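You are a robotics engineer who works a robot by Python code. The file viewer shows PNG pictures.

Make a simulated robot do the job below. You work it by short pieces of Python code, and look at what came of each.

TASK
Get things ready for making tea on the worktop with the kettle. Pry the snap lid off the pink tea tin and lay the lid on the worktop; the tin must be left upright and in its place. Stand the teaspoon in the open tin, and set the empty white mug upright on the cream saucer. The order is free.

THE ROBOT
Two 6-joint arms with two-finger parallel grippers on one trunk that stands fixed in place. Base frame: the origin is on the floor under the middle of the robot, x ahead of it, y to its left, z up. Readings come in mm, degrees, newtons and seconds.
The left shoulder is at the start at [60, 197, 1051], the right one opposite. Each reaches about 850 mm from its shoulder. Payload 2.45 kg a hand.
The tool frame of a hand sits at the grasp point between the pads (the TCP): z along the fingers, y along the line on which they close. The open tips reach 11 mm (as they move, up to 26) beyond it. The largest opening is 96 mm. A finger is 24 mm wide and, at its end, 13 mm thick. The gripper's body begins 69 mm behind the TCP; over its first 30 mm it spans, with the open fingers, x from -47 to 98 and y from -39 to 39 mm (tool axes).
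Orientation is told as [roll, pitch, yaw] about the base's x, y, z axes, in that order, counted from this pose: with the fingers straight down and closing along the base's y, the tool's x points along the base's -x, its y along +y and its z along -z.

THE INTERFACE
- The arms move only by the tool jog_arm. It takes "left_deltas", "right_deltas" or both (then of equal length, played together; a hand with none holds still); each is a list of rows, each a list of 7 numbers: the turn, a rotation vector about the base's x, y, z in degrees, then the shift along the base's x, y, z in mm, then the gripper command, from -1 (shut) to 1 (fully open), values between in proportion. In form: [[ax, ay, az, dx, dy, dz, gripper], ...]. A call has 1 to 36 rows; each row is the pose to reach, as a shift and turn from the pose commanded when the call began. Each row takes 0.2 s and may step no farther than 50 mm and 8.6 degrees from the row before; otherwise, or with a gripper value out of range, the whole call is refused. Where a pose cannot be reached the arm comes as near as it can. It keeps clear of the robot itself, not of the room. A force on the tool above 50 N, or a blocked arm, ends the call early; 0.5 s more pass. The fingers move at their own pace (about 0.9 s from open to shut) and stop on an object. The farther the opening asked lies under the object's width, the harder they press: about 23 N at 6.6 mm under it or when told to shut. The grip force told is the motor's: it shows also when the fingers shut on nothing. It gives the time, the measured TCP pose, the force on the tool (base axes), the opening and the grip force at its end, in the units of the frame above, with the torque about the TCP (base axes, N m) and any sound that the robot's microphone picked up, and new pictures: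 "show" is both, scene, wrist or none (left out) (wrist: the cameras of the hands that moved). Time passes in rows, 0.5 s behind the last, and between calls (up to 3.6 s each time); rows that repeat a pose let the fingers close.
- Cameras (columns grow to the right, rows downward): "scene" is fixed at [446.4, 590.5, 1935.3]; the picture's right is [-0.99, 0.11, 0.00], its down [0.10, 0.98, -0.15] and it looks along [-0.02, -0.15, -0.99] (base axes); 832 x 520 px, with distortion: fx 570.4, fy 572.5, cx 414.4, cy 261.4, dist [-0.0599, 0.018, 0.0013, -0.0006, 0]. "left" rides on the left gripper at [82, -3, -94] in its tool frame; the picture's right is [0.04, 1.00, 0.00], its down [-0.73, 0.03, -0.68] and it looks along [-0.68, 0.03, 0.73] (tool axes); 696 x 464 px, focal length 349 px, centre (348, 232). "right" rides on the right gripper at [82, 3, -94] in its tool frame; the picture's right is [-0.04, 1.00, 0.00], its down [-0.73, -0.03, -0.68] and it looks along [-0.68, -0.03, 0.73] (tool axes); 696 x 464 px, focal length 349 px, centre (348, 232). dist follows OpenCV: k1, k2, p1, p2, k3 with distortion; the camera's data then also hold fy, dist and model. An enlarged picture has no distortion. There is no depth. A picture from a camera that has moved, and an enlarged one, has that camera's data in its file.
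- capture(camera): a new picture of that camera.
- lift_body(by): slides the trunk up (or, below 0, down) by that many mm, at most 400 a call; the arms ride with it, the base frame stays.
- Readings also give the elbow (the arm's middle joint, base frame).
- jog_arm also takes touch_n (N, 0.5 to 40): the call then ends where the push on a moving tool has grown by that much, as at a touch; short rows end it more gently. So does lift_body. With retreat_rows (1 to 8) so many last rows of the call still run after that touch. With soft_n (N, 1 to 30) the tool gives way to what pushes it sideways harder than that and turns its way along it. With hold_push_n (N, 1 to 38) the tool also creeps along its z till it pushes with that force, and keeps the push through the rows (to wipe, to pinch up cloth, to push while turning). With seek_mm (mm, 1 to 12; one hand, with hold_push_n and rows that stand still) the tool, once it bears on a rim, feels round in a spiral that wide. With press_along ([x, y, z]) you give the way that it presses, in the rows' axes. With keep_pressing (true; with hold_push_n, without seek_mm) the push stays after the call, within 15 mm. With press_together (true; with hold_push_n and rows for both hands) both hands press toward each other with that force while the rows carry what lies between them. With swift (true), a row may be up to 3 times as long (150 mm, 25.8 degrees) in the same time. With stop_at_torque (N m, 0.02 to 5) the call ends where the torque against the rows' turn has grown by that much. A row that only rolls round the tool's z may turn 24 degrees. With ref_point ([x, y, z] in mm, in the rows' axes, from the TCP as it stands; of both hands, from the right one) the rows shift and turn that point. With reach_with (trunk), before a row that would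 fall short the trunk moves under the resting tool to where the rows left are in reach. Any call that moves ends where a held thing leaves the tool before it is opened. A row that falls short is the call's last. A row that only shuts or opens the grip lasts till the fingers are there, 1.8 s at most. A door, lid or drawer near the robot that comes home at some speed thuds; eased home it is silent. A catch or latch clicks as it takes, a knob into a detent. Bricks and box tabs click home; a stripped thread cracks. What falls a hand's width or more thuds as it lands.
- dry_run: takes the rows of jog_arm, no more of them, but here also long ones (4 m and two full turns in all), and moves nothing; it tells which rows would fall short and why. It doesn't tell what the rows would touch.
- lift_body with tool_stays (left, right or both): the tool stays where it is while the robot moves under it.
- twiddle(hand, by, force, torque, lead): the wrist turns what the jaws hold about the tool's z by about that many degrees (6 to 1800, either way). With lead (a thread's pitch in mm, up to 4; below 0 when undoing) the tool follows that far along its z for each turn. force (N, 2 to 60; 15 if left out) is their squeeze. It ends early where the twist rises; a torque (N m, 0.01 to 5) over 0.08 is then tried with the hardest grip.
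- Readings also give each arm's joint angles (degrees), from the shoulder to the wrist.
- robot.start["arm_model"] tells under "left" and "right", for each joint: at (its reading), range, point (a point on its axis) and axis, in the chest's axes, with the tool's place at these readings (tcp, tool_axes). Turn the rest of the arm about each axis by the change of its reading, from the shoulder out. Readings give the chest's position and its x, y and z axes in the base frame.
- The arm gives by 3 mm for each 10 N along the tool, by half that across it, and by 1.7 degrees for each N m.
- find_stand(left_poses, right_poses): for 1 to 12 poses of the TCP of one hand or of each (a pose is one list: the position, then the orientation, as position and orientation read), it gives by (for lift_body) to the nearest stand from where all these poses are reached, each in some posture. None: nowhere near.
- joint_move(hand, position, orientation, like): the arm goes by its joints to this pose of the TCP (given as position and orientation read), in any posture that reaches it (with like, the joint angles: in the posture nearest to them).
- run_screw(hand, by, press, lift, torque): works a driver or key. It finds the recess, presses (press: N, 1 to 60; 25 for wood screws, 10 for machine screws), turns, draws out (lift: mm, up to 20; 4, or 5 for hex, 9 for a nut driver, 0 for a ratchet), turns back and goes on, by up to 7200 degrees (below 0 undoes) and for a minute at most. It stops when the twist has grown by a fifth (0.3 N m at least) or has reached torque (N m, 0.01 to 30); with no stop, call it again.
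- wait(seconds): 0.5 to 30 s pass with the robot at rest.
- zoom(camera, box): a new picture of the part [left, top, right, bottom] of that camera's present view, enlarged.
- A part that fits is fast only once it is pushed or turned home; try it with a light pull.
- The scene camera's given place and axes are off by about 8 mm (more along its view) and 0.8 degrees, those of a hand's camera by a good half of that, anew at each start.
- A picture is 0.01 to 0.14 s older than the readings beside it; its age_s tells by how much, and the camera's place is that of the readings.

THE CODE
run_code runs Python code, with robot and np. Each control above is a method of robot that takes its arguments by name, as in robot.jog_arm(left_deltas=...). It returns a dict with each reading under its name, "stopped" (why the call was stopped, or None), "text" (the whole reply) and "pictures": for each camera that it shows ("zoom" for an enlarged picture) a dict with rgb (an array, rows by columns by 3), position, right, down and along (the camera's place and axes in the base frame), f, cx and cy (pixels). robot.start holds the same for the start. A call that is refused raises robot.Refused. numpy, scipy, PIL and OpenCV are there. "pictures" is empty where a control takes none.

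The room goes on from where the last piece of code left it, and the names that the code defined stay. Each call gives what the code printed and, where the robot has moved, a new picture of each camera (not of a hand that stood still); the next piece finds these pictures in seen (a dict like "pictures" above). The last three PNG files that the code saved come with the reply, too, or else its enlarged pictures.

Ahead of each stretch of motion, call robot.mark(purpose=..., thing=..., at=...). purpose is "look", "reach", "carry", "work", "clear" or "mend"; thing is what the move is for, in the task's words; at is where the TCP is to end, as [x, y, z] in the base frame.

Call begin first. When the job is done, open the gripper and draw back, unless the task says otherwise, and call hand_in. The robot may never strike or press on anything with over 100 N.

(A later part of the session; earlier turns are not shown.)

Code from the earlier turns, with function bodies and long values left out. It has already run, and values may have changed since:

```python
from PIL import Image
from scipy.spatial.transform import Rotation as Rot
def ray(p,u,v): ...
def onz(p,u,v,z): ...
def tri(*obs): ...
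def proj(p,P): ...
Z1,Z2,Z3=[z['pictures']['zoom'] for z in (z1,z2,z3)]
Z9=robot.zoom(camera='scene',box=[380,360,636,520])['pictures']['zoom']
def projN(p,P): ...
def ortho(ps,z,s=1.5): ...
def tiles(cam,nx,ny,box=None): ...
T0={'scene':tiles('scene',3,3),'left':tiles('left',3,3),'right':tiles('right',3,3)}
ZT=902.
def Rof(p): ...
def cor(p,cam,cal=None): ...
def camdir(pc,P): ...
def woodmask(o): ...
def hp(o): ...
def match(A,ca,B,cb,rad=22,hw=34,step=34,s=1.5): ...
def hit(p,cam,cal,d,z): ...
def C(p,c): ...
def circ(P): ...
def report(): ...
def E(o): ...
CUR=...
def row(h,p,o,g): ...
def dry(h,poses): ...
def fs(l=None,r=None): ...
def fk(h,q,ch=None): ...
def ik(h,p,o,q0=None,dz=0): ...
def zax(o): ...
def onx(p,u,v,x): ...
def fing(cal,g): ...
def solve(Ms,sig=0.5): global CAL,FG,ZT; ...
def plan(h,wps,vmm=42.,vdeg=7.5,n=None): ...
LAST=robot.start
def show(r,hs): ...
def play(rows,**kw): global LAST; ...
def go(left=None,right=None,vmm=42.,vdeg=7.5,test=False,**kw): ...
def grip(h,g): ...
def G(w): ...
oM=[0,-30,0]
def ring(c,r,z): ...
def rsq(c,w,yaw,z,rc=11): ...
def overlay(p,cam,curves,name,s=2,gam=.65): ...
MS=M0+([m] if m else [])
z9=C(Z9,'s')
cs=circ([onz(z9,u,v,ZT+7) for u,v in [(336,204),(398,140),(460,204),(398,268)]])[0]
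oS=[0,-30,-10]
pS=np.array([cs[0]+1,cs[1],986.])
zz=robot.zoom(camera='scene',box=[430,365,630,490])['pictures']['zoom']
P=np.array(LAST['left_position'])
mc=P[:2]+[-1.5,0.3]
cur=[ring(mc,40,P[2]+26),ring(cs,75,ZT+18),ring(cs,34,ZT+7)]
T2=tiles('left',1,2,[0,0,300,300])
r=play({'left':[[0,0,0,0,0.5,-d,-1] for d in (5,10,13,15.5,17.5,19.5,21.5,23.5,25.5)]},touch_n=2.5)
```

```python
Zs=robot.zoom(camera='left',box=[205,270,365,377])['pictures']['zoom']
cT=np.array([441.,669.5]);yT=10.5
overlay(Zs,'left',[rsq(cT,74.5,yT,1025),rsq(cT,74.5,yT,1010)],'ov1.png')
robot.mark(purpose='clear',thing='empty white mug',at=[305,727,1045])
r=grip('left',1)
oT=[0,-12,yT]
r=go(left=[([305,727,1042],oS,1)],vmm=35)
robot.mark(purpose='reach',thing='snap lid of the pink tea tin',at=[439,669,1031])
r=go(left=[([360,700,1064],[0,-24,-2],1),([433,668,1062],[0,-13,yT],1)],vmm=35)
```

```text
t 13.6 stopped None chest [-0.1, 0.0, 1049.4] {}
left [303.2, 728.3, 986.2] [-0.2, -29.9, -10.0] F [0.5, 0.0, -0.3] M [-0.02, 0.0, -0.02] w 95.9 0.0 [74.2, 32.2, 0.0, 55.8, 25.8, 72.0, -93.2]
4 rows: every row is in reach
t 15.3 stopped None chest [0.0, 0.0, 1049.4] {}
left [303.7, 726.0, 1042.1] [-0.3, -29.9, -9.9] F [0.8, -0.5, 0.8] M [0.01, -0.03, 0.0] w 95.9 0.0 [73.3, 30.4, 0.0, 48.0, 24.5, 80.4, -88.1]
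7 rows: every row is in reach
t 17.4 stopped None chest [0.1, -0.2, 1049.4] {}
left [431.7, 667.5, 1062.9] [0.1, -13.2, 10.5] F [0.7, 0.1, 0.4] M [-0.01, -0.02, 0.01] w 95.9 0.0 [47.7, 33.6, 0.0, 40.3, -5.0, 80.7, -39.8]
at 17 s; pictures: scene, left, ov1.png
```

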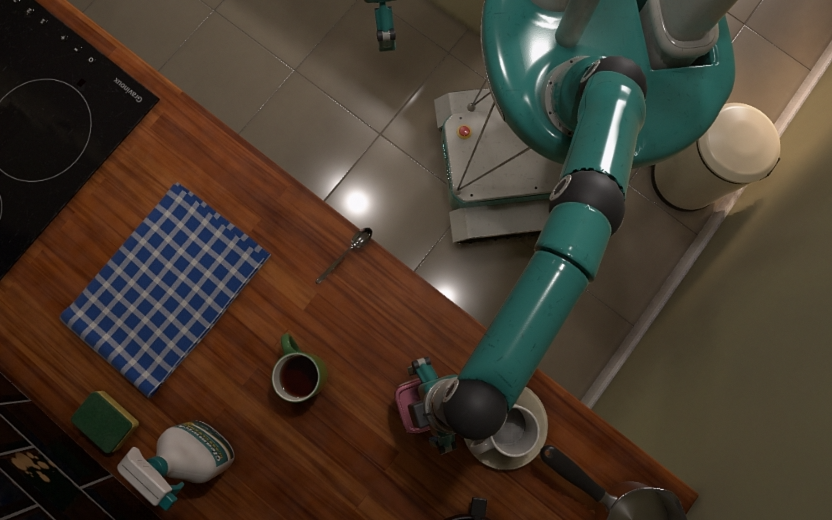

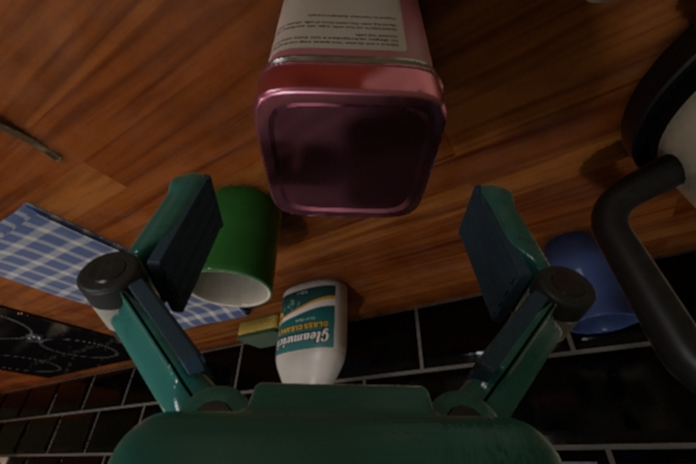

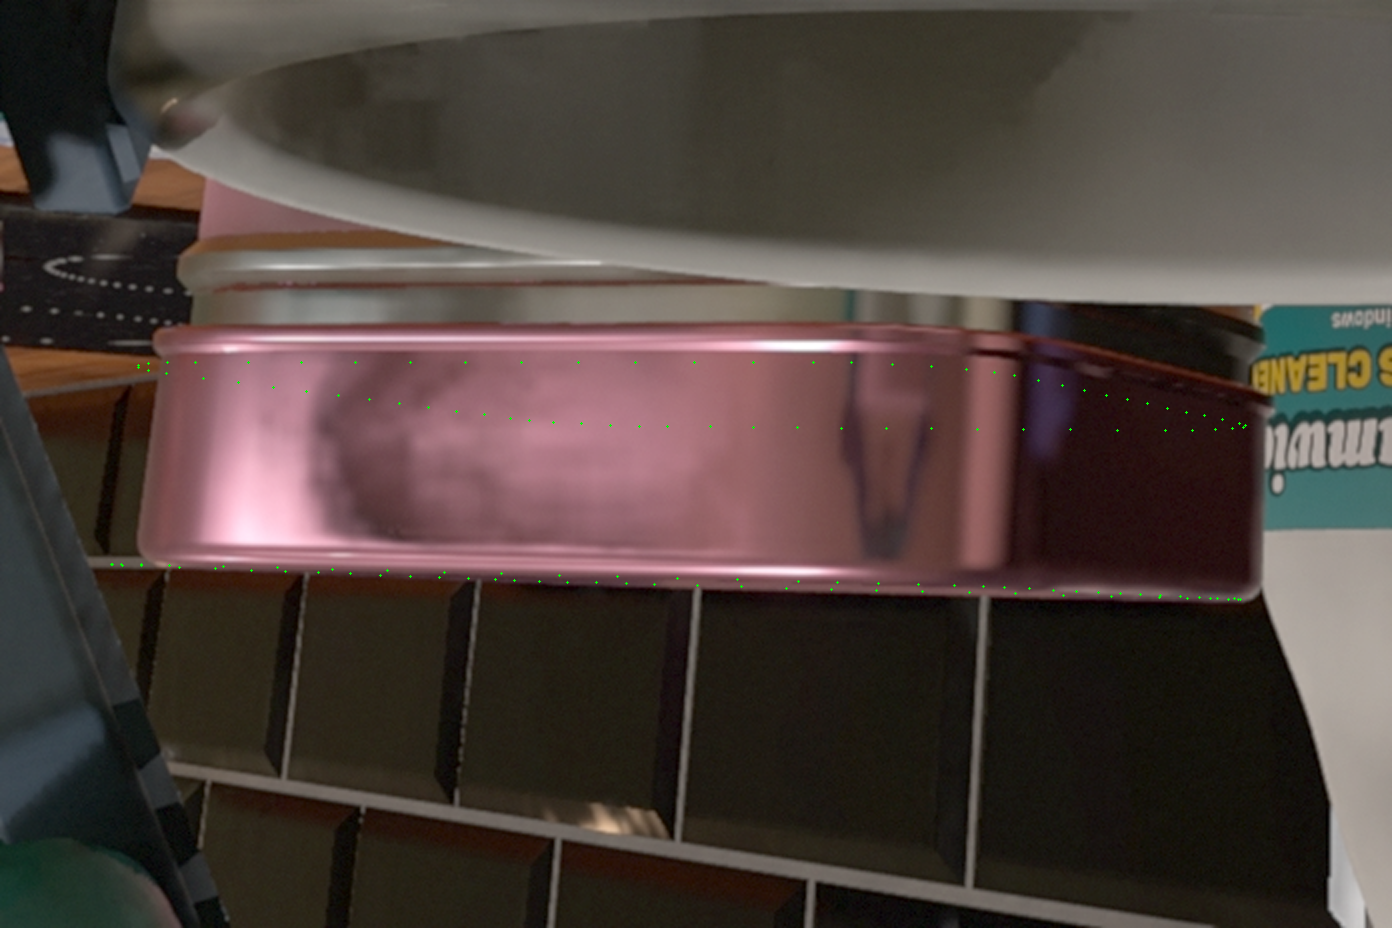

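```python
T3=tiles('left',3,2,[0,0,696,300])
for T in (T2,T3):
    m=match(T0['scene'],'scene',T,'left',12,hw=26,step=30)
    if m: MS.append(m)
solve(MS)
Zt=robot.zoom(camera='left',box=[200,20,500,220])['pictures']['zoom']
z1=C(Z1,'s');pts=np.array([onz(z1,u,v,1024) for u,v in [(345,160),(492,245),(420,402),(262,325)]]);print(pts.round(1))
cT=np.array([441.,670.])
overlay(Zt,'left',[rsq(cT,74.5,yT,1024,13),rsq(cT,74.5,yT,1007.5,13)],'ov1.png')
overlay(Z1,'scene',[rsq(cT,74.5,yT,1024,13),rsq(cT,74.5,yT,1007.5,13)],'ov2.png',s=1.5)
```

```text
{'scene': array([ 0.55,  0.51,  0.83, -4.3 , -0.02, -5.24]), 'left': array([ 0.17,  0.05, -0.26,  1.8 ,  0.82, -5.32]), 'right': array([-0.1 , -0.08,  0.28,  5.62,  1.72,  4.86])} 911.2 [ 12.2  48.7   8.6   5.6  49.7 -33.6  12.9  61.7 -37.8] fing rms 0.77
sd [0.07 0.12 0.02 2.09 1.3  0.82 0.02 0.02 0.02 0.08 0.31 0.3  0.03 0.03
 0.02 0.1  0.31 0.3  0.32]
scene left 81 0.14
scene right 38 0.17
left right 22 0.29
scene left 8 0.26
scene left 36 0.32
scene left 127 0.15
[[ 446.7  632.5 1024. ]
 [ 405.4  663.2 1024. ]
 [ 433.   706.3 1024. ]
 [ 477.7  678.1 1024. ]]
at 17 s; pictures: ov1.png, ov2.png
```

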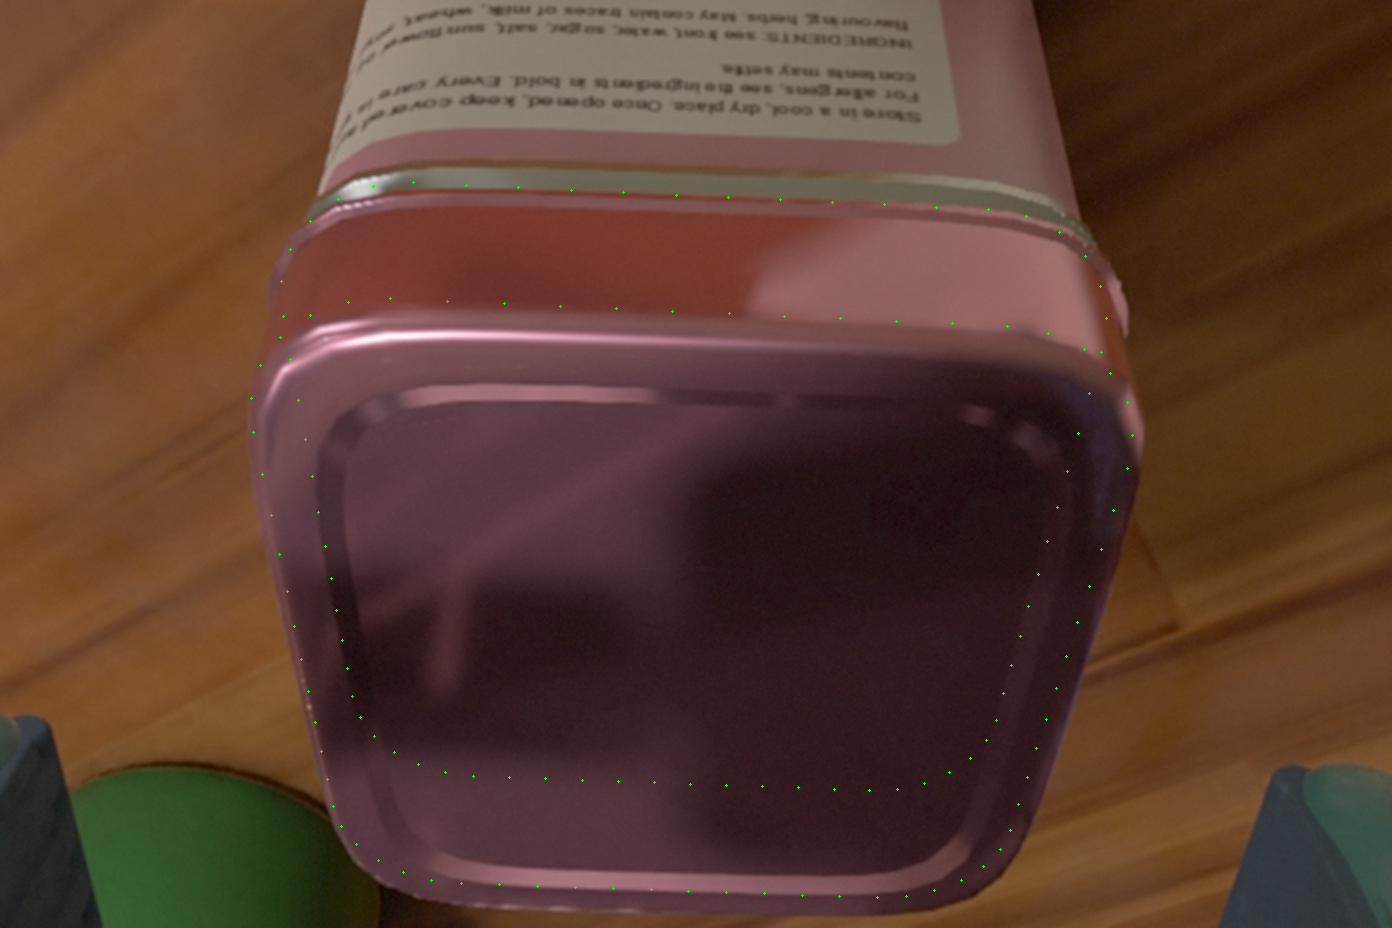

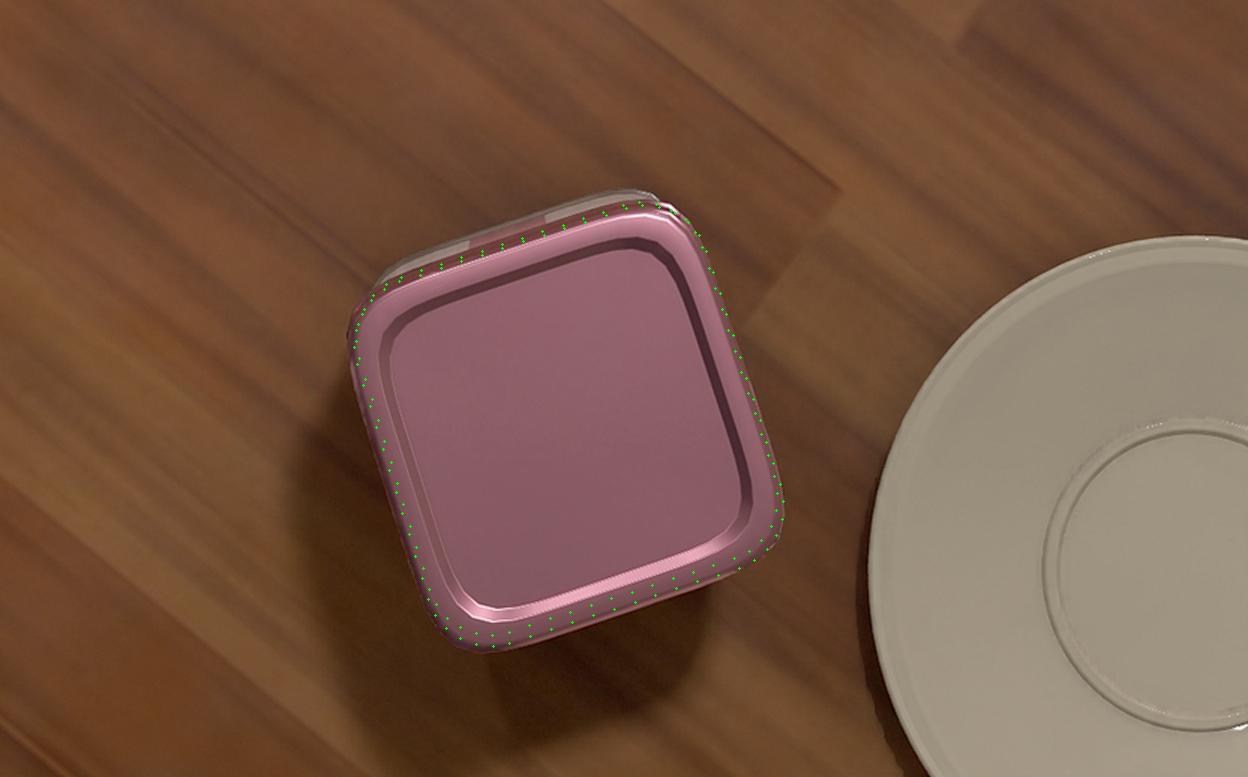

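```python
cT=np.array([441.7,670.5])
def hd(y): return np.array([np.cos(np.radians(y)),np.sin(np.radians(y)),0])
def dry2(L,R):
    return robot.dry_run(left_deltas=[row('left',p,o,1) for p,o in L],right_deltas=[row('right',p,o,1) for p,o in R])['text']
for xy in [(640,318),(650,308),(660,298)]:
  for yw in (70,75,80):
    for lp in (-15,-22):
        c=np.array([*xy,0.]);oR=[0,-78,yw];pR=c-8*hd(yw)+[0,0,965];oL=[0,lp,yw];pL=c-4*hd(yw)+[0,0,1030]
        L=[([500,480,1060],[0,lp,45]),(pL+[0,0,20],oL),(pL,oL),(pL,oL),(pL+[0,0,30],oL)]
        R=[([560,100,1040],[0,-45,60]),(pR-100*zax(oR),oR),(pR-100*zax(oR),oR),(pR,oR),(pR,oR)]
        print(xy,yw,lp,ik('left',pL+[0,0,30],oL),dry2(L,R)[:130])
```

```text
(640, 318) 70 -15 (array([ -2.,  49.,   0.,  41., -34.,  86.,  72.]), 0.0) right hand would fall short: row 5 (row 5: the arm would meet the robot's body; short by 3.0 mm and 0.0 degrees; no clear posture 
(640, 318) 70 -22 (array([ -4.,  46.,   0.,  50., -42.,  81.,  78.]), 0.0) right hand would fall short: row 5 (row 5: the arm would meet the robot's body; short by 3.0 mm and 0.0 degrees; no clear posture 
(640, 318) 75 -15 (array([ -2.,  51.,   0.,  37., -35.,  89.,  76.]), 0.0) every row is in reach
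(640, 318) 75 -22 (array([ -4.,  48.,   0.,  46., -42.,  84.,  82.]), 0.0) every row is in reach
(640, 318) 80 -15 (array([ -2.,  53.,   0.,  33., -35.,  92.,  80.]), 0.0) right hand would fall short: row 4, 5 (row 4: the arm would meet the robot's body; short by 5.0 mm and 0.0 degrees; no clear postu
(640, 318) 80 -22 (array([ -4.,  50.,   0.,  41., -42.,  88.,  85.]), 0.0) right hand would fall short: row 4, 5 (row 4: the arm would meet the robot's body; short by 5.0 mm and 0.0 degrees; no clear postu
(650, 308) 70 -15 (array([ -3.,  53.,   0.,  34., -34.,  89.,  71.]), 0.0) every row is in reach
(650, 308) 70 -22 (array([ -5.,  49.,   0.,  44., -41.,  83.,  77.]), 0.0) every row is in reach
(650, 308) 75 -15 (array([ -3.,  55.,   0.,  29., -35.,  93.,  74.]), 0.0) every row is in reach
(650, 308) 75 -22 (array([ -5.,  52.,   0.,  40., -42.,  87.,  80.]), 0.0) every row is in reach
(650, 308) 80 -15 (array([ -3.,  60.,   0.,  19., -35.,  98.,  76.]), 0.0) right hand would fall short: row 4, 5 (row 4: the arm would meet the robot's body; short by 3.0 mm and 0.0 degrees; the last pose 
(650, 308) 80 -22 (array([ -5.,  55.,   0.,  33., -42.,  91.,  83.]), 0.0) right hand would fall short: row 4, 5 (row 4: the arm would meet the robot's body; short by 3.0 mm and 0.0 degrees; the last pose 
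(660, 298) 70 -15 (array([ -4.,  59.,   0.,  22., -34.,  95.,  68.]), 0.0) every row is in reach
(660, 298) 70 -22 (array([ -6.,  53.,   0.,  38., -41.,  86.,  76.]), 0.0) every row is in reach
(660, 298) 75 -15 (array([ -4.,  63.,   0.,  13., -35.,  99.,  71.]), 2.0) left hand would fall short: row 5 (row 5: the arm is stretched; short by 4.0 mm and 0.0 degrees; the last pose is in reach with th
(660, 298) 75 -22 (array([ -6.,  56.,   0.,  31., -42.,  90.,  78.]), 0.0) every row is in reach
(660, 298) 80 -15 (array([ -4.,  63.,   0.,  13., -36., 100.,  76.]), 5.3) left hand would fall short: row 2, 5 (row 2: the arm is stretched; short by 4.0 mm and 0.0 degrees; the last pose is in reach with
(660, 298) 80 -22 (array([ -6.,  63.,   0.,  18., -42.,  97.,  78.]), 0.0) right hand would fall short: row 4, 5 (row 4: the arm would meet the robot's body; short by 5.0 mm and 0.0 degrees; the last pose
at 17 s; pictures: scene
```

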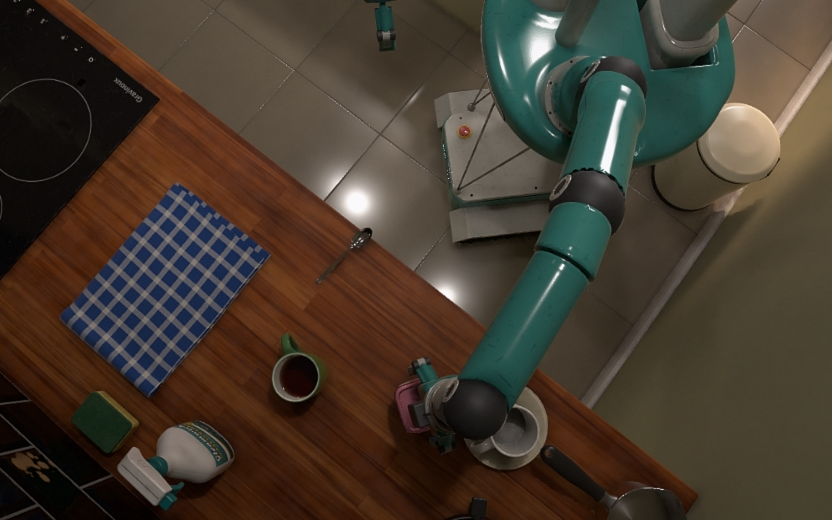

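```python
oT=[0,-15,yT];pT=np.r_[cT,1030.]-3.3*hd(yT)
r=go(left=[(pT,oT,1)],vmm=18)
if not r['stopped'] and abs(r['left_position'][2]-1030)<1.6: r=grip('left',-1)
```

```text
4 rows: every row is in reach
t 18.7 stopped None chest [0.0, -0.2, 1049.4] {}
left [438.2, 670.1, 1031.2] [0.3, -15.0, 10.5] F [0.4, -0.1, 0.1] M [-0.03, 0.01, -0.01] w 95.9 0.0 [48.8, 32.8, 0.0, 48.4, -3.5, 71.9, -40.6]
t 19.8 stopped None chest [-0.1, -0.1, 1049.4] {}
left [438.0, 669.6, 1030.9] [0.3, -15.0, 10.4] F [-1.1, 0.4, 0.8] M [-0.06, 0.0, 0.01] w 81.7 23.0 [48.7, 32.7, 0.0, 48.6, -3.7, 71.8, -40.5]
at 20 s; pictures: scene, left
```

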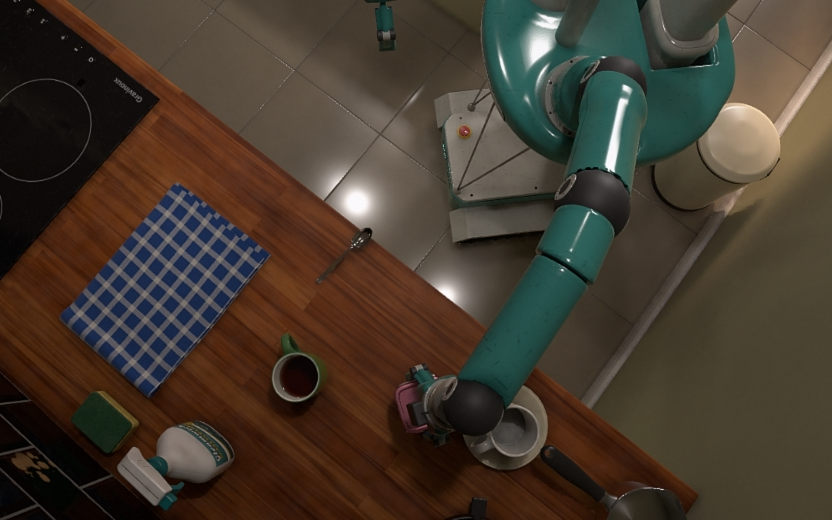

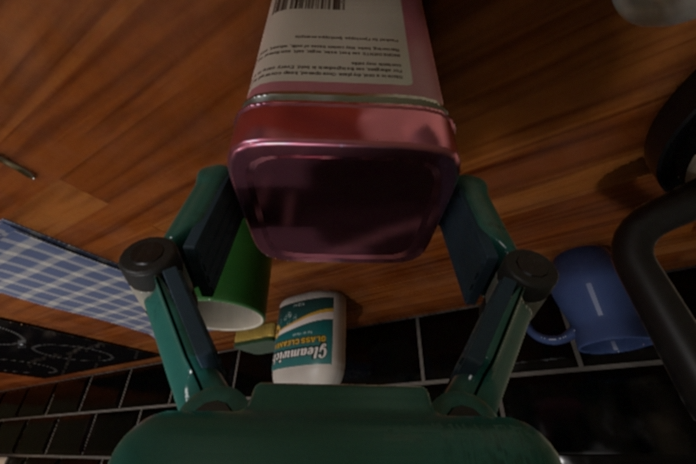

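```python
def zz2(cam,boxes,name,gam=.55):
    ps=[robot.zoom(camera=cam,box=b)['pictures']['zoom'] for b in boxes]
    Image.fromarray((255*(np.concatenate([p['rgb'] for p in ps],1)/255.)**gam).astype(np.uint8)).save(name);return ps
zz2('left',[[160,120,340,240],[370,130,550,250]],'a.png')
zz2('scene',[[360,350,520,450]],'b.png')
overlay(seen['left'],'left',[rsq(cT,75.5,yT,1024.5,13),rsq(cT,75.5,yT,1008,13)],'ov1.png')
```

```text
at 20 s; pictures: a.png, b.png, ov1.png
```

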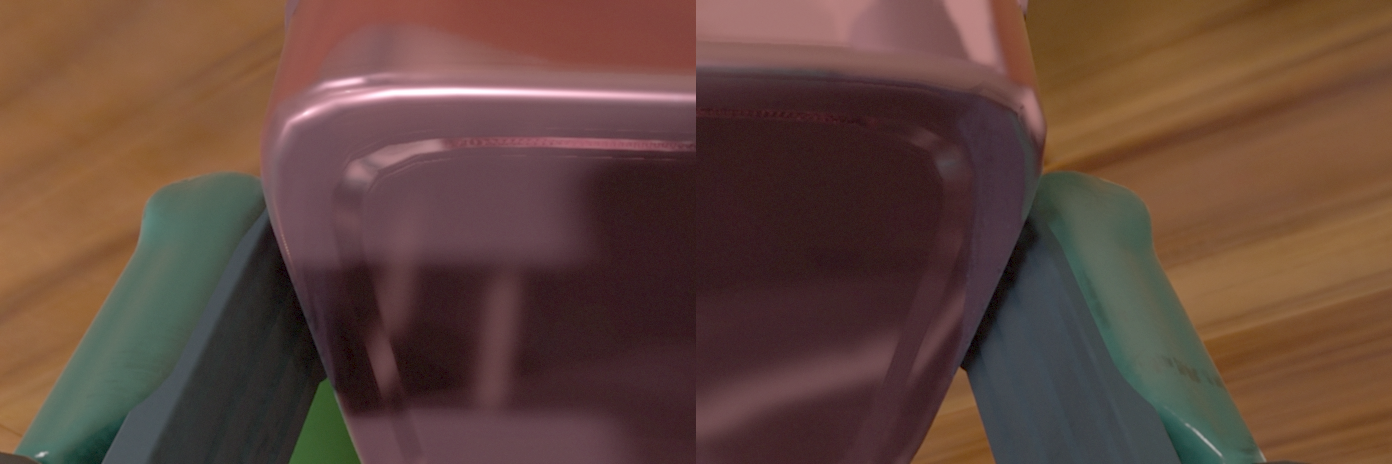

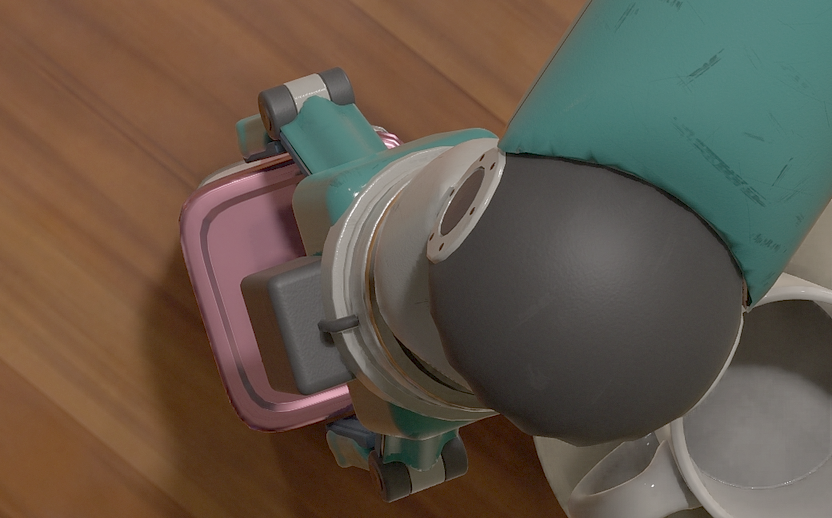

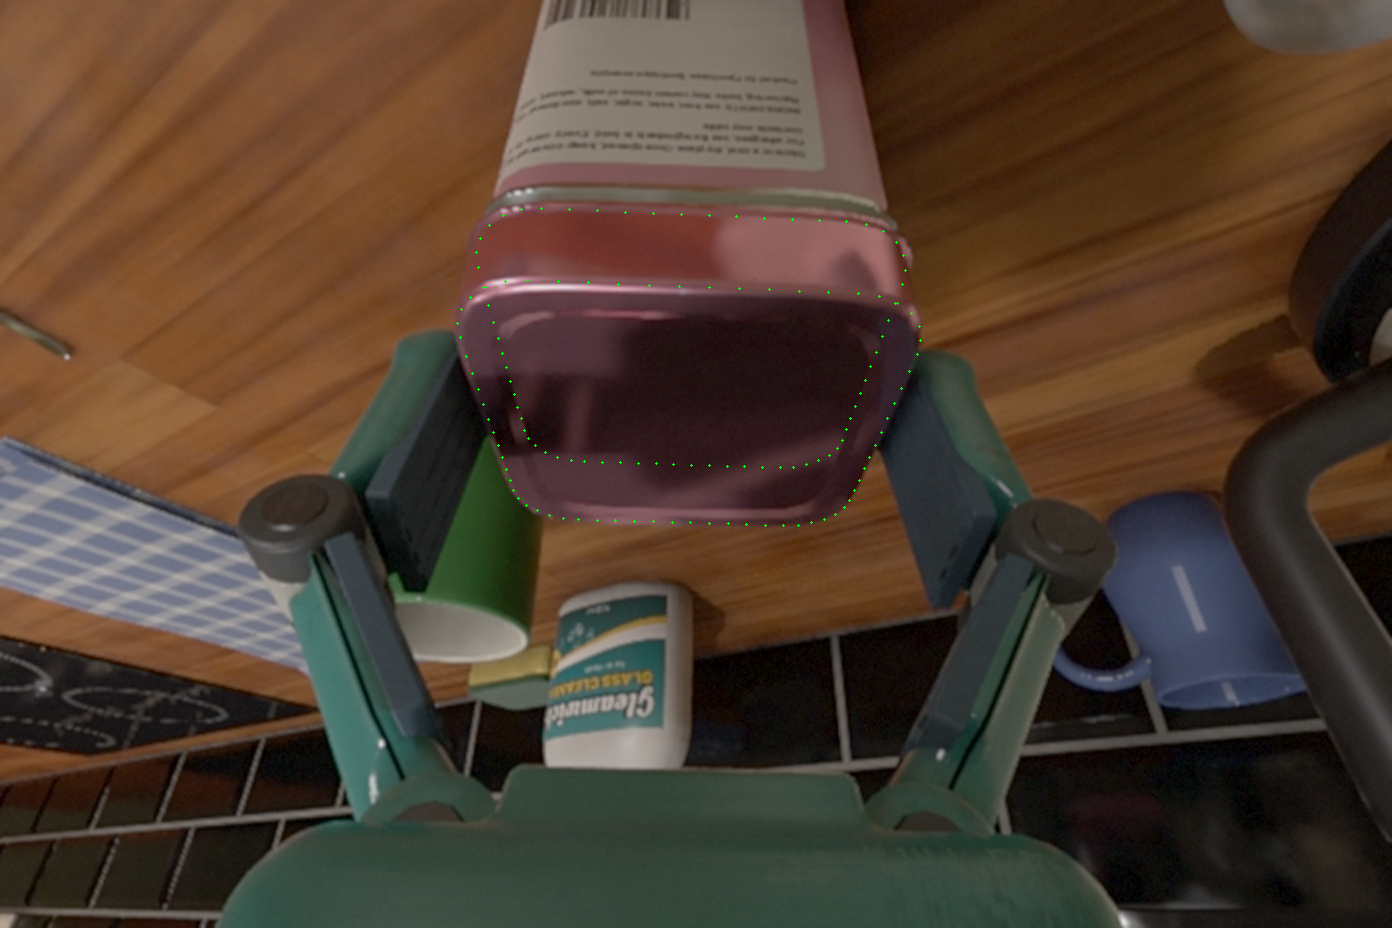

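```python
cH=np.array([650.,306]);yH=70.;oH=[0,-15,yH];pH=np.r_[cH,1030.]-3.7*hd(yH)
PICK=np.array(LAST['left_position'])
robot.mark(purpose='carry',thing='pink tea tin, to where the right hand can hold it',at=pH.tolist())
r=go(left=[(pT+[2,-6,20],oT,-1)],vmm=10)
print(r['text'])
```

```text
5 rows: every row is in reach
t 21.0 stopped None chest [0.2, 0.1, 1049.4] {}
left [439.2, 663.1, 1050.2] [0.3, -15.0, 10.4] F [-0.3, 0.8, -2.0] M [0.03, -0.01, -0.02] w 81.7 23.0 [47.6, 31.6, 0.0, 47.0, -4.2, 74.5, -39.5]
t: 21.0
left_position: [439.2, 663.1, 1050.2]
left_orientation: [0.3, -15.0, 10.4]
left_wrist_force: [-0.3, 0.8, -2.0]
left_moment: [0.03, -0.01, -0.02]
left_gripper_width: 81.7
left_finger_force: 23.0
left_joint angles: [47.6, 31.6, 0.0, 47.0, -4.2, 74.5, -39.5]
left_elbow: [200.0, 429.3, 1247.3]
right_position: [430.6, 80.5, 1157.8]
right_orientation: [0.1, 0.1, 0.1]
right_wrist_force: [0.3, 0.0, -0.3]
right_moment: [0.05, -0.01, 0.04]
right_gripper_width: 96.0
right_finger_force: 0.0
right_joint angles: [-45.2, 39.3, 0.0, 62.2, -14.0, 92.9, 46.2]
right_elbow: [227.6, -121.1, 1334.4]
left joints allow a turn about the tool's z of: [130.0, -210.0]
trunk travel left (down, up): [-526.0, 64.0]
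chest position: [0.2, 0.1, 1049.4]
chest axes: [[1.0, -0.0001, -0.0006], [0.0001, 1.0, -0.0002], [0.0006, 0.0002, 1.0]]
at 21 s; pictures: scene, left
```

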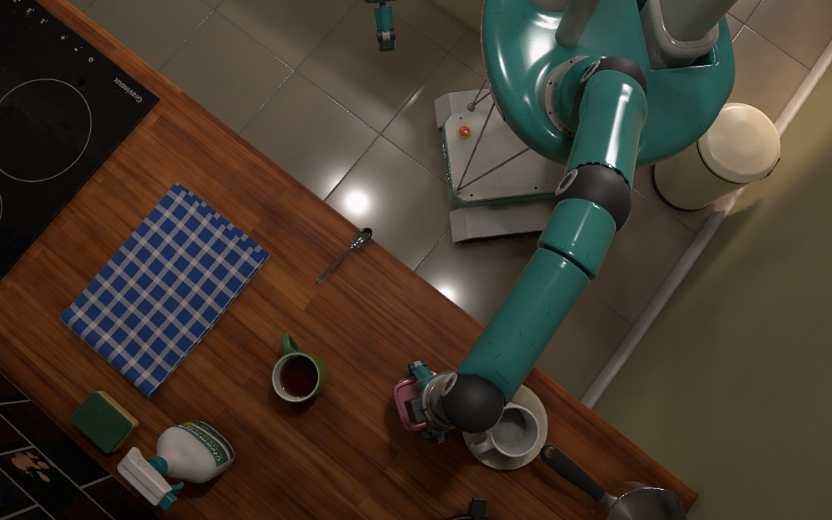

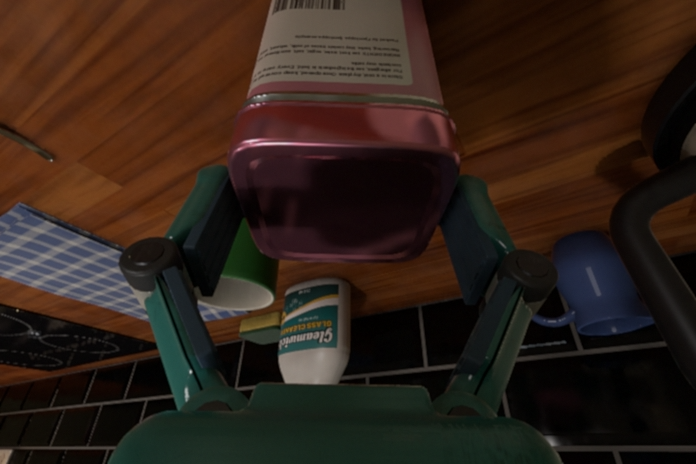

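```python
oR=[0,-78,yH];pR=np.r_[cH,962.]-6*hd(yH)
L=[([500,540,1062],[0,-15,30],-1),([585,405,1062],[0,-15,55],-1),(pH+[-8,12,22],[0,-15,69],-1),(pH+[0,0,8],oH,-1)]
R=[([545,100,1060],[0,-40,52],1),(pR-150*zax(oR),[0,-72,yH],1),(pR-80*zax(oR),oR,1)]
r=go(left=L,right=R,vmm=30,vdeg=7)
```

```text
20 rows: every row is in reach
t 26.2 stopped None chest [0.4, 0.0, 1049.4] {}
left [647.7, 302.1, 1038.9] [-0.1, -15.3, 70.1] F [0.3, 0.3, -2.9] M [-0.01, -0.03, 0.02] w 81.7 22.9 [-2.3, 50.2, 0.0, 42.6, -34.7, 83.6, 74.1]
right [619.8, 227.1, 981.5] [0.4, -77.9, 69.5] F [-0.3, 0.1, -0.4] M [0.02, -0.01, -0.01] w 96.0 0.2 [-22.4, 65.6, 0.0, 76.0, 104.9, 38.6, -143.4]
at 26 s; pictures: scene, right, left
```

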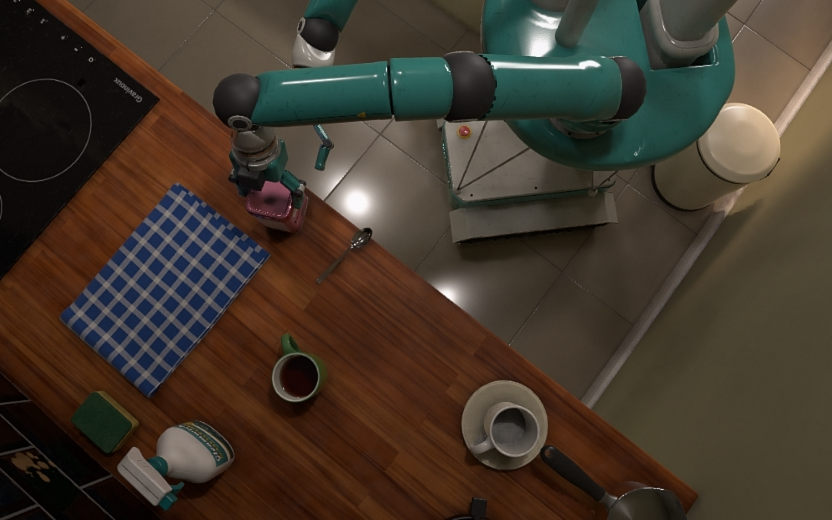

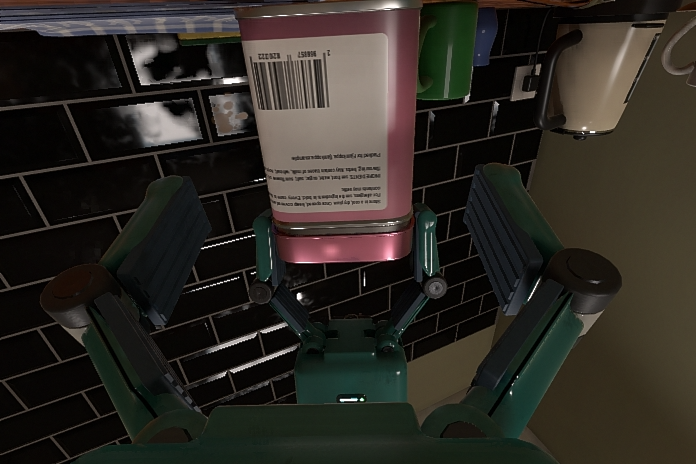

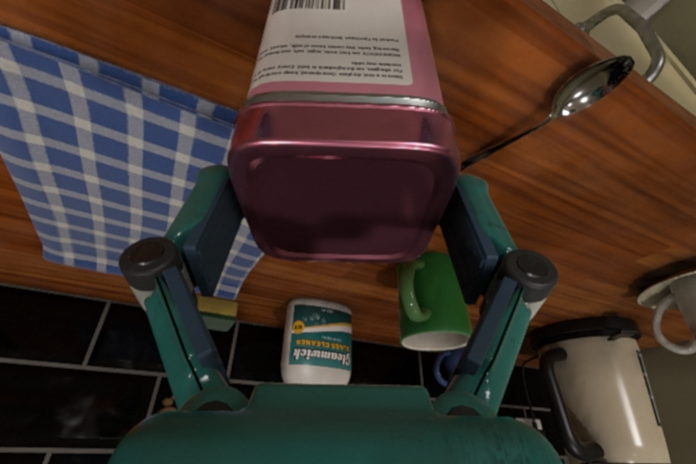

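```python
r=play({'left':[[0,0,0,0,0,-d,-1] for d in (3,5.5,7.5,9,10.5,12)]},touch_n=2.5)
Zsp=robot.zoom(camera='left',box=[450,45,648,177])['pictures']['zoom']
ps=zz2('right',[[230,180,460,333]],'a.png')
overlay(ps[0],'right',[],'a.png')
p=robot.capture(camera='right')['pictures']['right']
cN=(np.array(r['left_position'])+3.7*hd(yH))[:2]
overlay(p,'right',[rsq(cN,75.5,yH,1024.5,13),rsq(cN,75.5,yH,1008,13),rsq(cN,72,yH,ZT,13)],'ov1.png')
```

```text
t 27.9 stopped stopped in row 6 (left hand): the force on the tool changed by as much as was asked; the commanded pose now lies on the row's line, as far along as the tool got chest [0.5, -0.1, 1049.4] {}
left [646.6, 301.1, 1031.0] [0.0, -15.2, 70.0] F [0.8, -0.1, -1.3] M [-0.03, 0.02, 0.06] w 81.7 22.8 [-2.0, 49.9, 0.0, 44.7, -34.7, 82.0, 74.9]
at 28 s; pictures: scene, left, a.png, ov1.png
```

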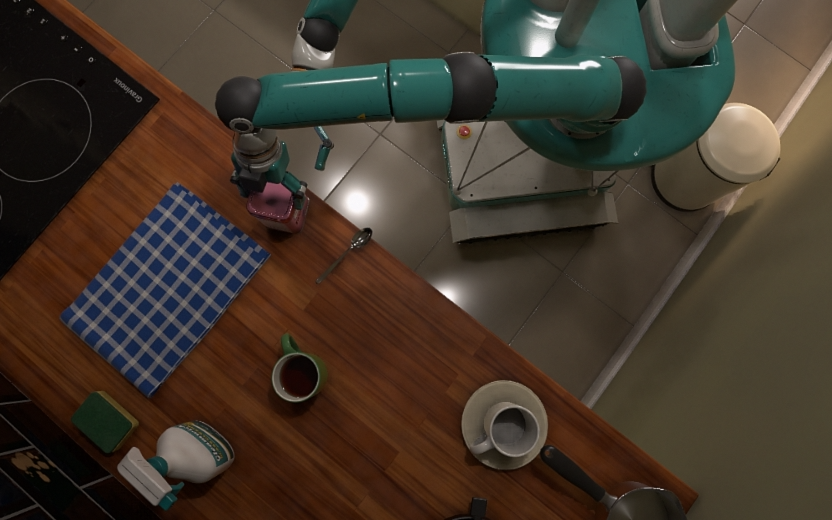

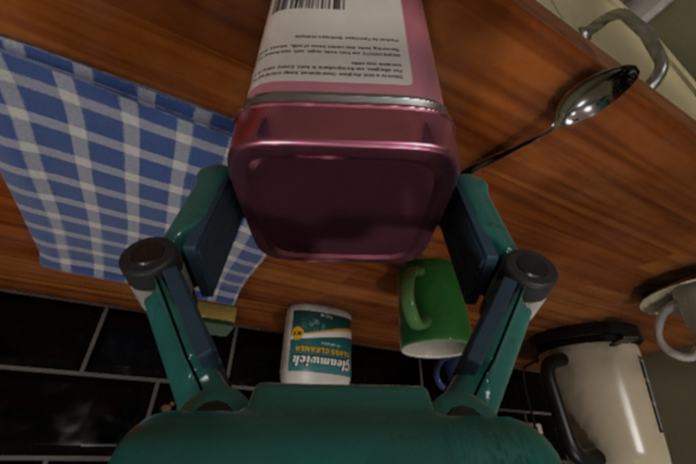

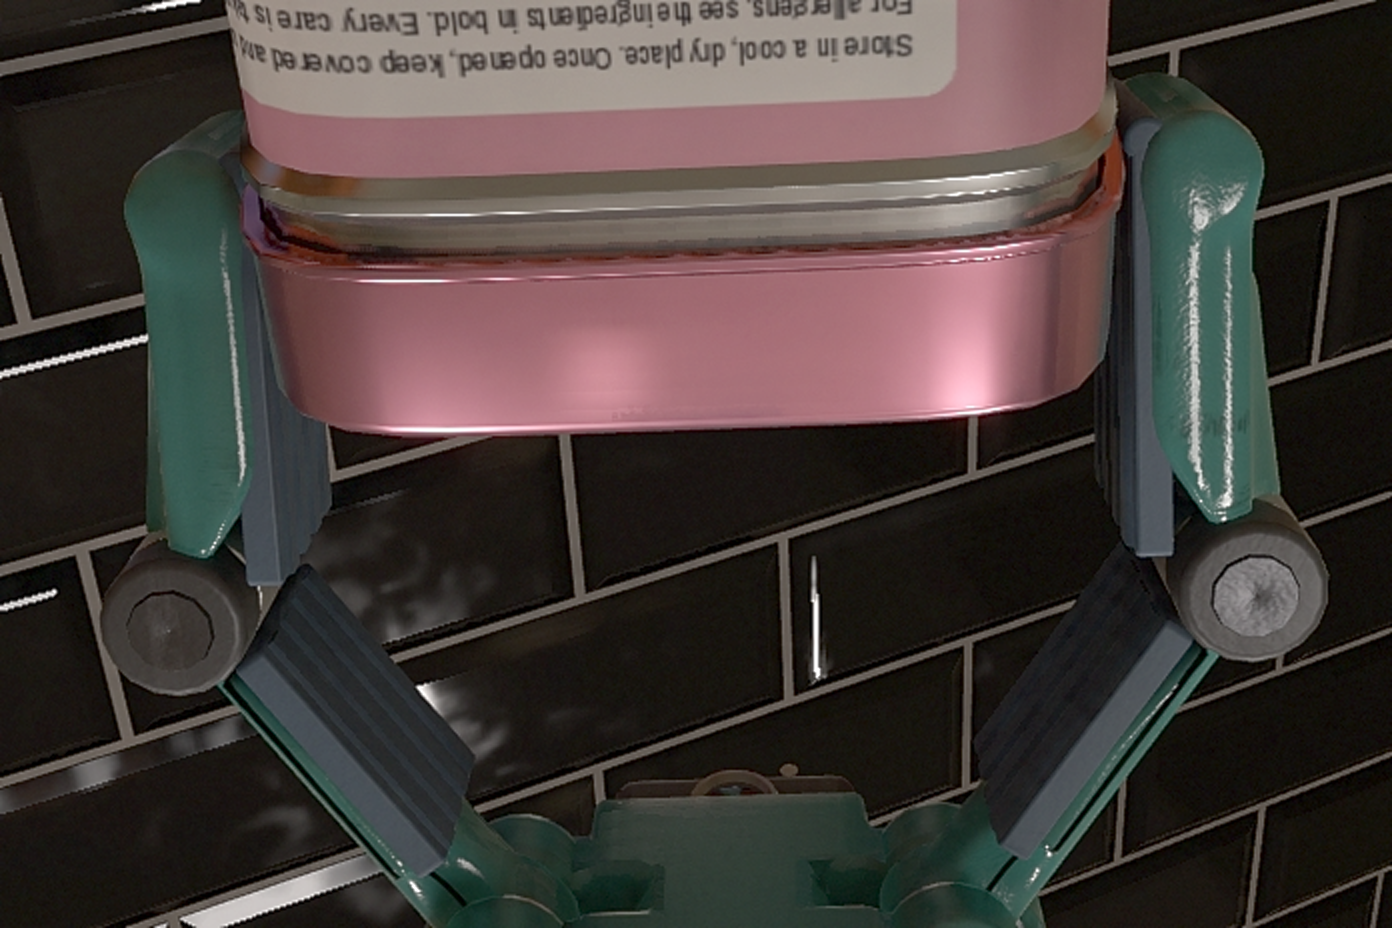

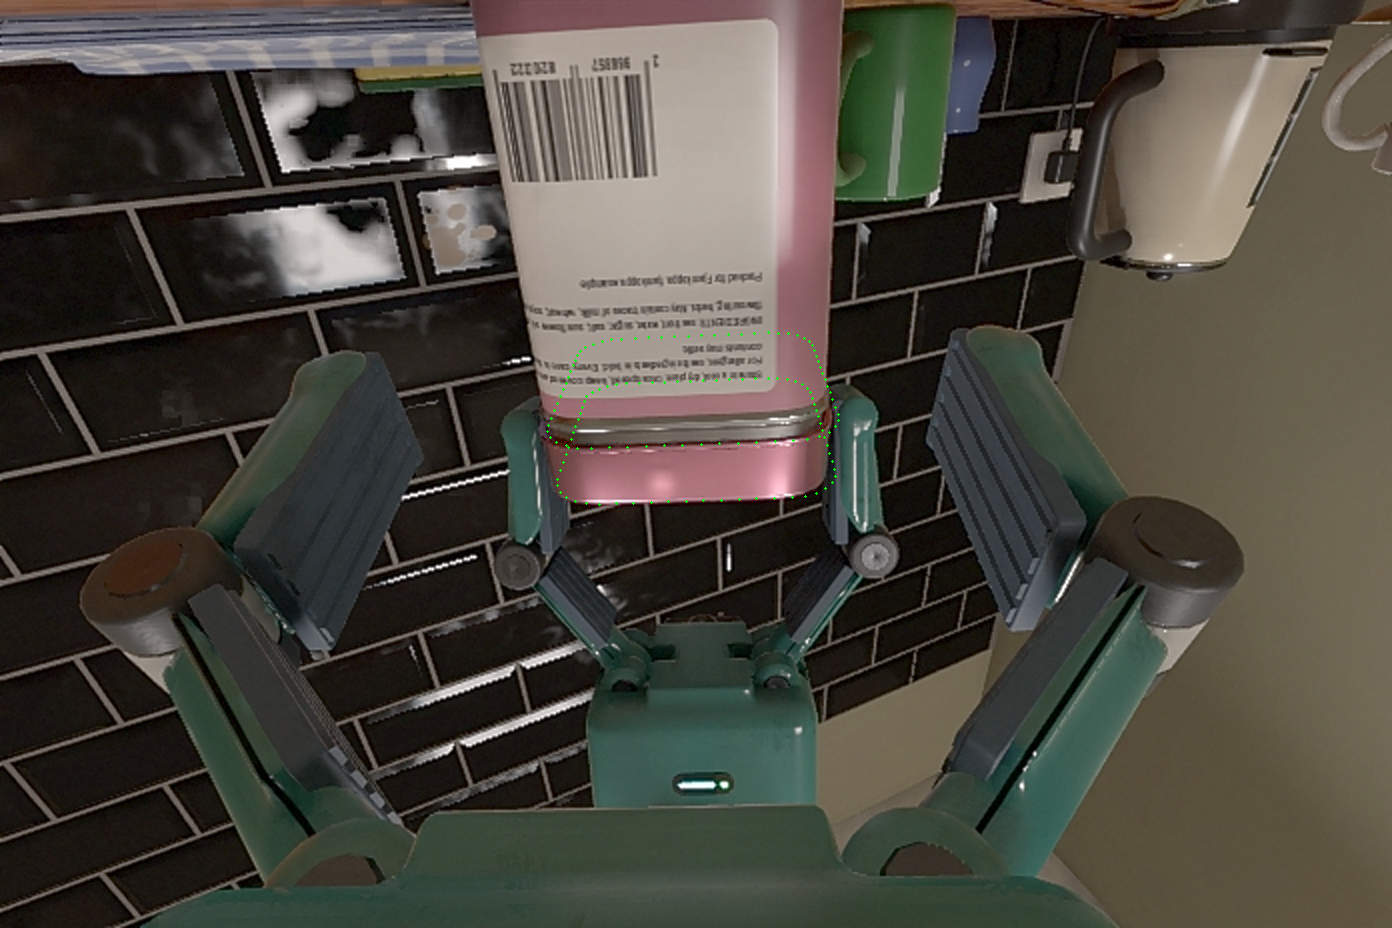

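```python
lat=np.cross([0,0,1],hd(yH))
pR=np.r_[cN,962.]-6*hd(yH)-0.5*lat
robot.mark(purpose='reach',thing='body of the pink tea tin',at=pR.tolist())
r=go(right=[(pR,oR,1)],vmm=22)
print(pR,(np.array(r['right_position'])-pR)@lat)
if not r['stopped'] and abs((np.array(r['right_position'])-pR)@lat)<2: 
    r=grip('right',-1);show(r,['left'])
```

```text
6 rows: every row is in reach
t 29.4 stopped None chest [0.4, 1.2, 1050.5] {}
right [644.4, 299.4, 965.6] [0.6, -77.7, 69.4] F [-0.2, 0.3, 0.0] M [0.02, 0.01, 0.01] w 96.0 0.1 [-27.1, 79.5, 0.0, 51.8, 95.0, 33.6, -127.1]
[646.28319998 298.7676969  962.        ] 1.9858895220754593
t 30.7 stopped None chest [0.4, 1.1, 1050.5] {}
right [647.1, 297.9, 964.7] [0.9, -77.7, 68.9] F [-0.1, -1.2, 0.3] M [0.06, -0.03, -0.02] w 73.8 21.9 [-27.1, 79.4, 0.0, 51.9, 95.2, 33.4, -127.2]
t 30.7 stopped None chest [0.4, 1.1, 1050.5] {}
left [647.6, 301.8, 1029.6] [0.4, -15.1, 69.9] F [-0.9, 1.5, -1.4] M [0.04, 0.11, 0.03] w 81.7 22.6 [-2.1, 50.4, 0.0, 43.8, -34.8, 82.7, 74.7]
at 31 s; pictures: scene, right
```

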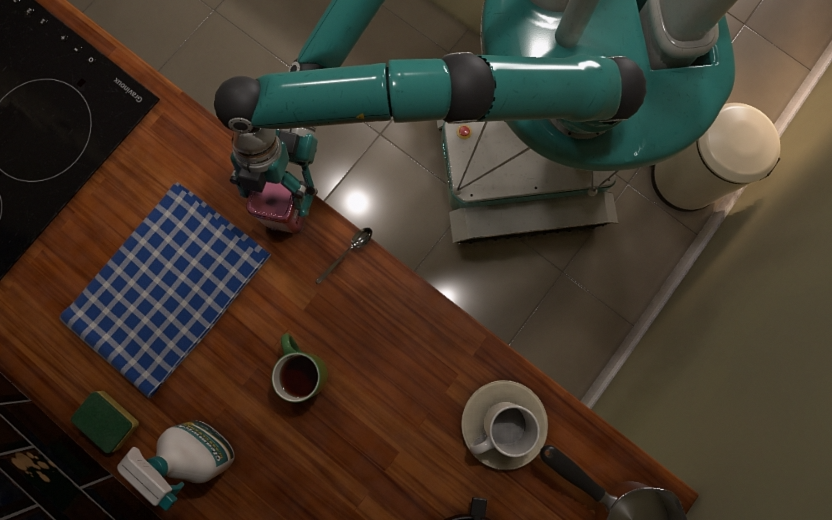

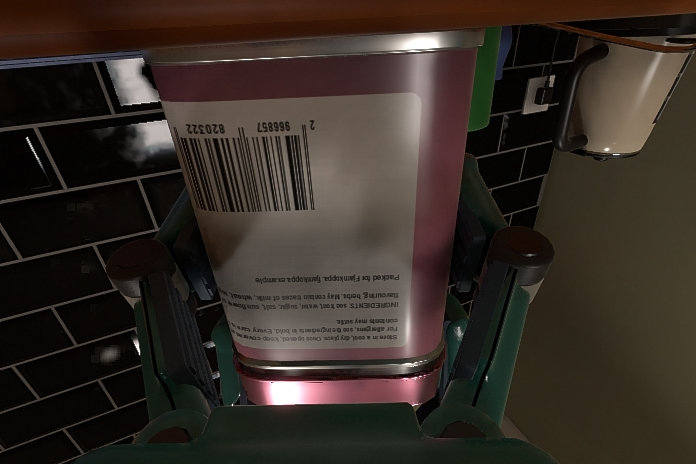

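```python
hinge=np.r_[cN,1018.]+39*lat
def pry_rows(steps):
    P=CUR['left']['p'];rows=[]
    for th,up in steps:
        rv=-th*hd(yH);d=Rot.from_rotvec(np.radians(rv)).apply(P-hinge)+hinge-P+[0,0,up]
        rows.append([*rv,*d,-1])
    return rows
pL0=CUR['left']['p'].copy()
rows=pry_rows([(k,0.6*k) for k in range(1,7)])
robot.mark(purpose='work',thing='snap lid of the pink tea tin',at=(pL0+[0,0,30]).tolist())
r=play({'left':rows});print(r['text'])
p=robot.zoom(camera='right',box=[180,230,510,450])
```

```text
t 32.2 stopped None chest [0.2, 1.1, 1050.5] {}
left [645.1, 302.7, 1035.0] [-4.3, -15.2, 71.2] F [0.1, 1.9, -6.1] M [0.28, 0.78, -0.05] w 81.7 22.6 [-1.6, 45.2, 0.0, 52.8, -34.2, 75.2, 77.6]
t: 32.2
left_position: [645.1, 302.7, 1035.0]
left_orientation: [-4.3, -15.2, 71.2]
left_wrist_force: [0.1, 1.9, -6.1]
left_moment: [0.28, 0.78, -0.05]
left_gripper_width: 81.7
left_finger_force: 22.6
left_joint angles: [-1.6, 45.2, 0.0, 52.8, -34.2, 75.2, 77.6]
left_elbow: [322.0, 264.0, 1250.4]
right_position: [647.1, 298.4, 967.5]
right_orientation: [-6.2, -77.9, 76.0]
right_wrist_force: [-0.9, -2.2, 5.3]
right_moment: [-0.17, -0.79, 0.04]
right_gripper_width: 73.8
right_finger_force: 22.5
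right_joint angles: [-27.2, 79.3, 0.0, 51.9, 95.7, 33.3, -128.9]
right_elbow: [358.2, -63.0, 1130.8]
left joints allow a turn about the tool's z of: [250.0, -90.0]
trunk travel left (down, up): [-526.0, 64.0]
chest position: [0.2, 1.1, 1050.5]
chest axes: [[1.0, 0.0, -0.0009], [0.0, 1.0, -0.0001], [0.0009, 0.0001, 1.0]]
at 32 s; pictures: scene, right, left, 398_zoom.png
```

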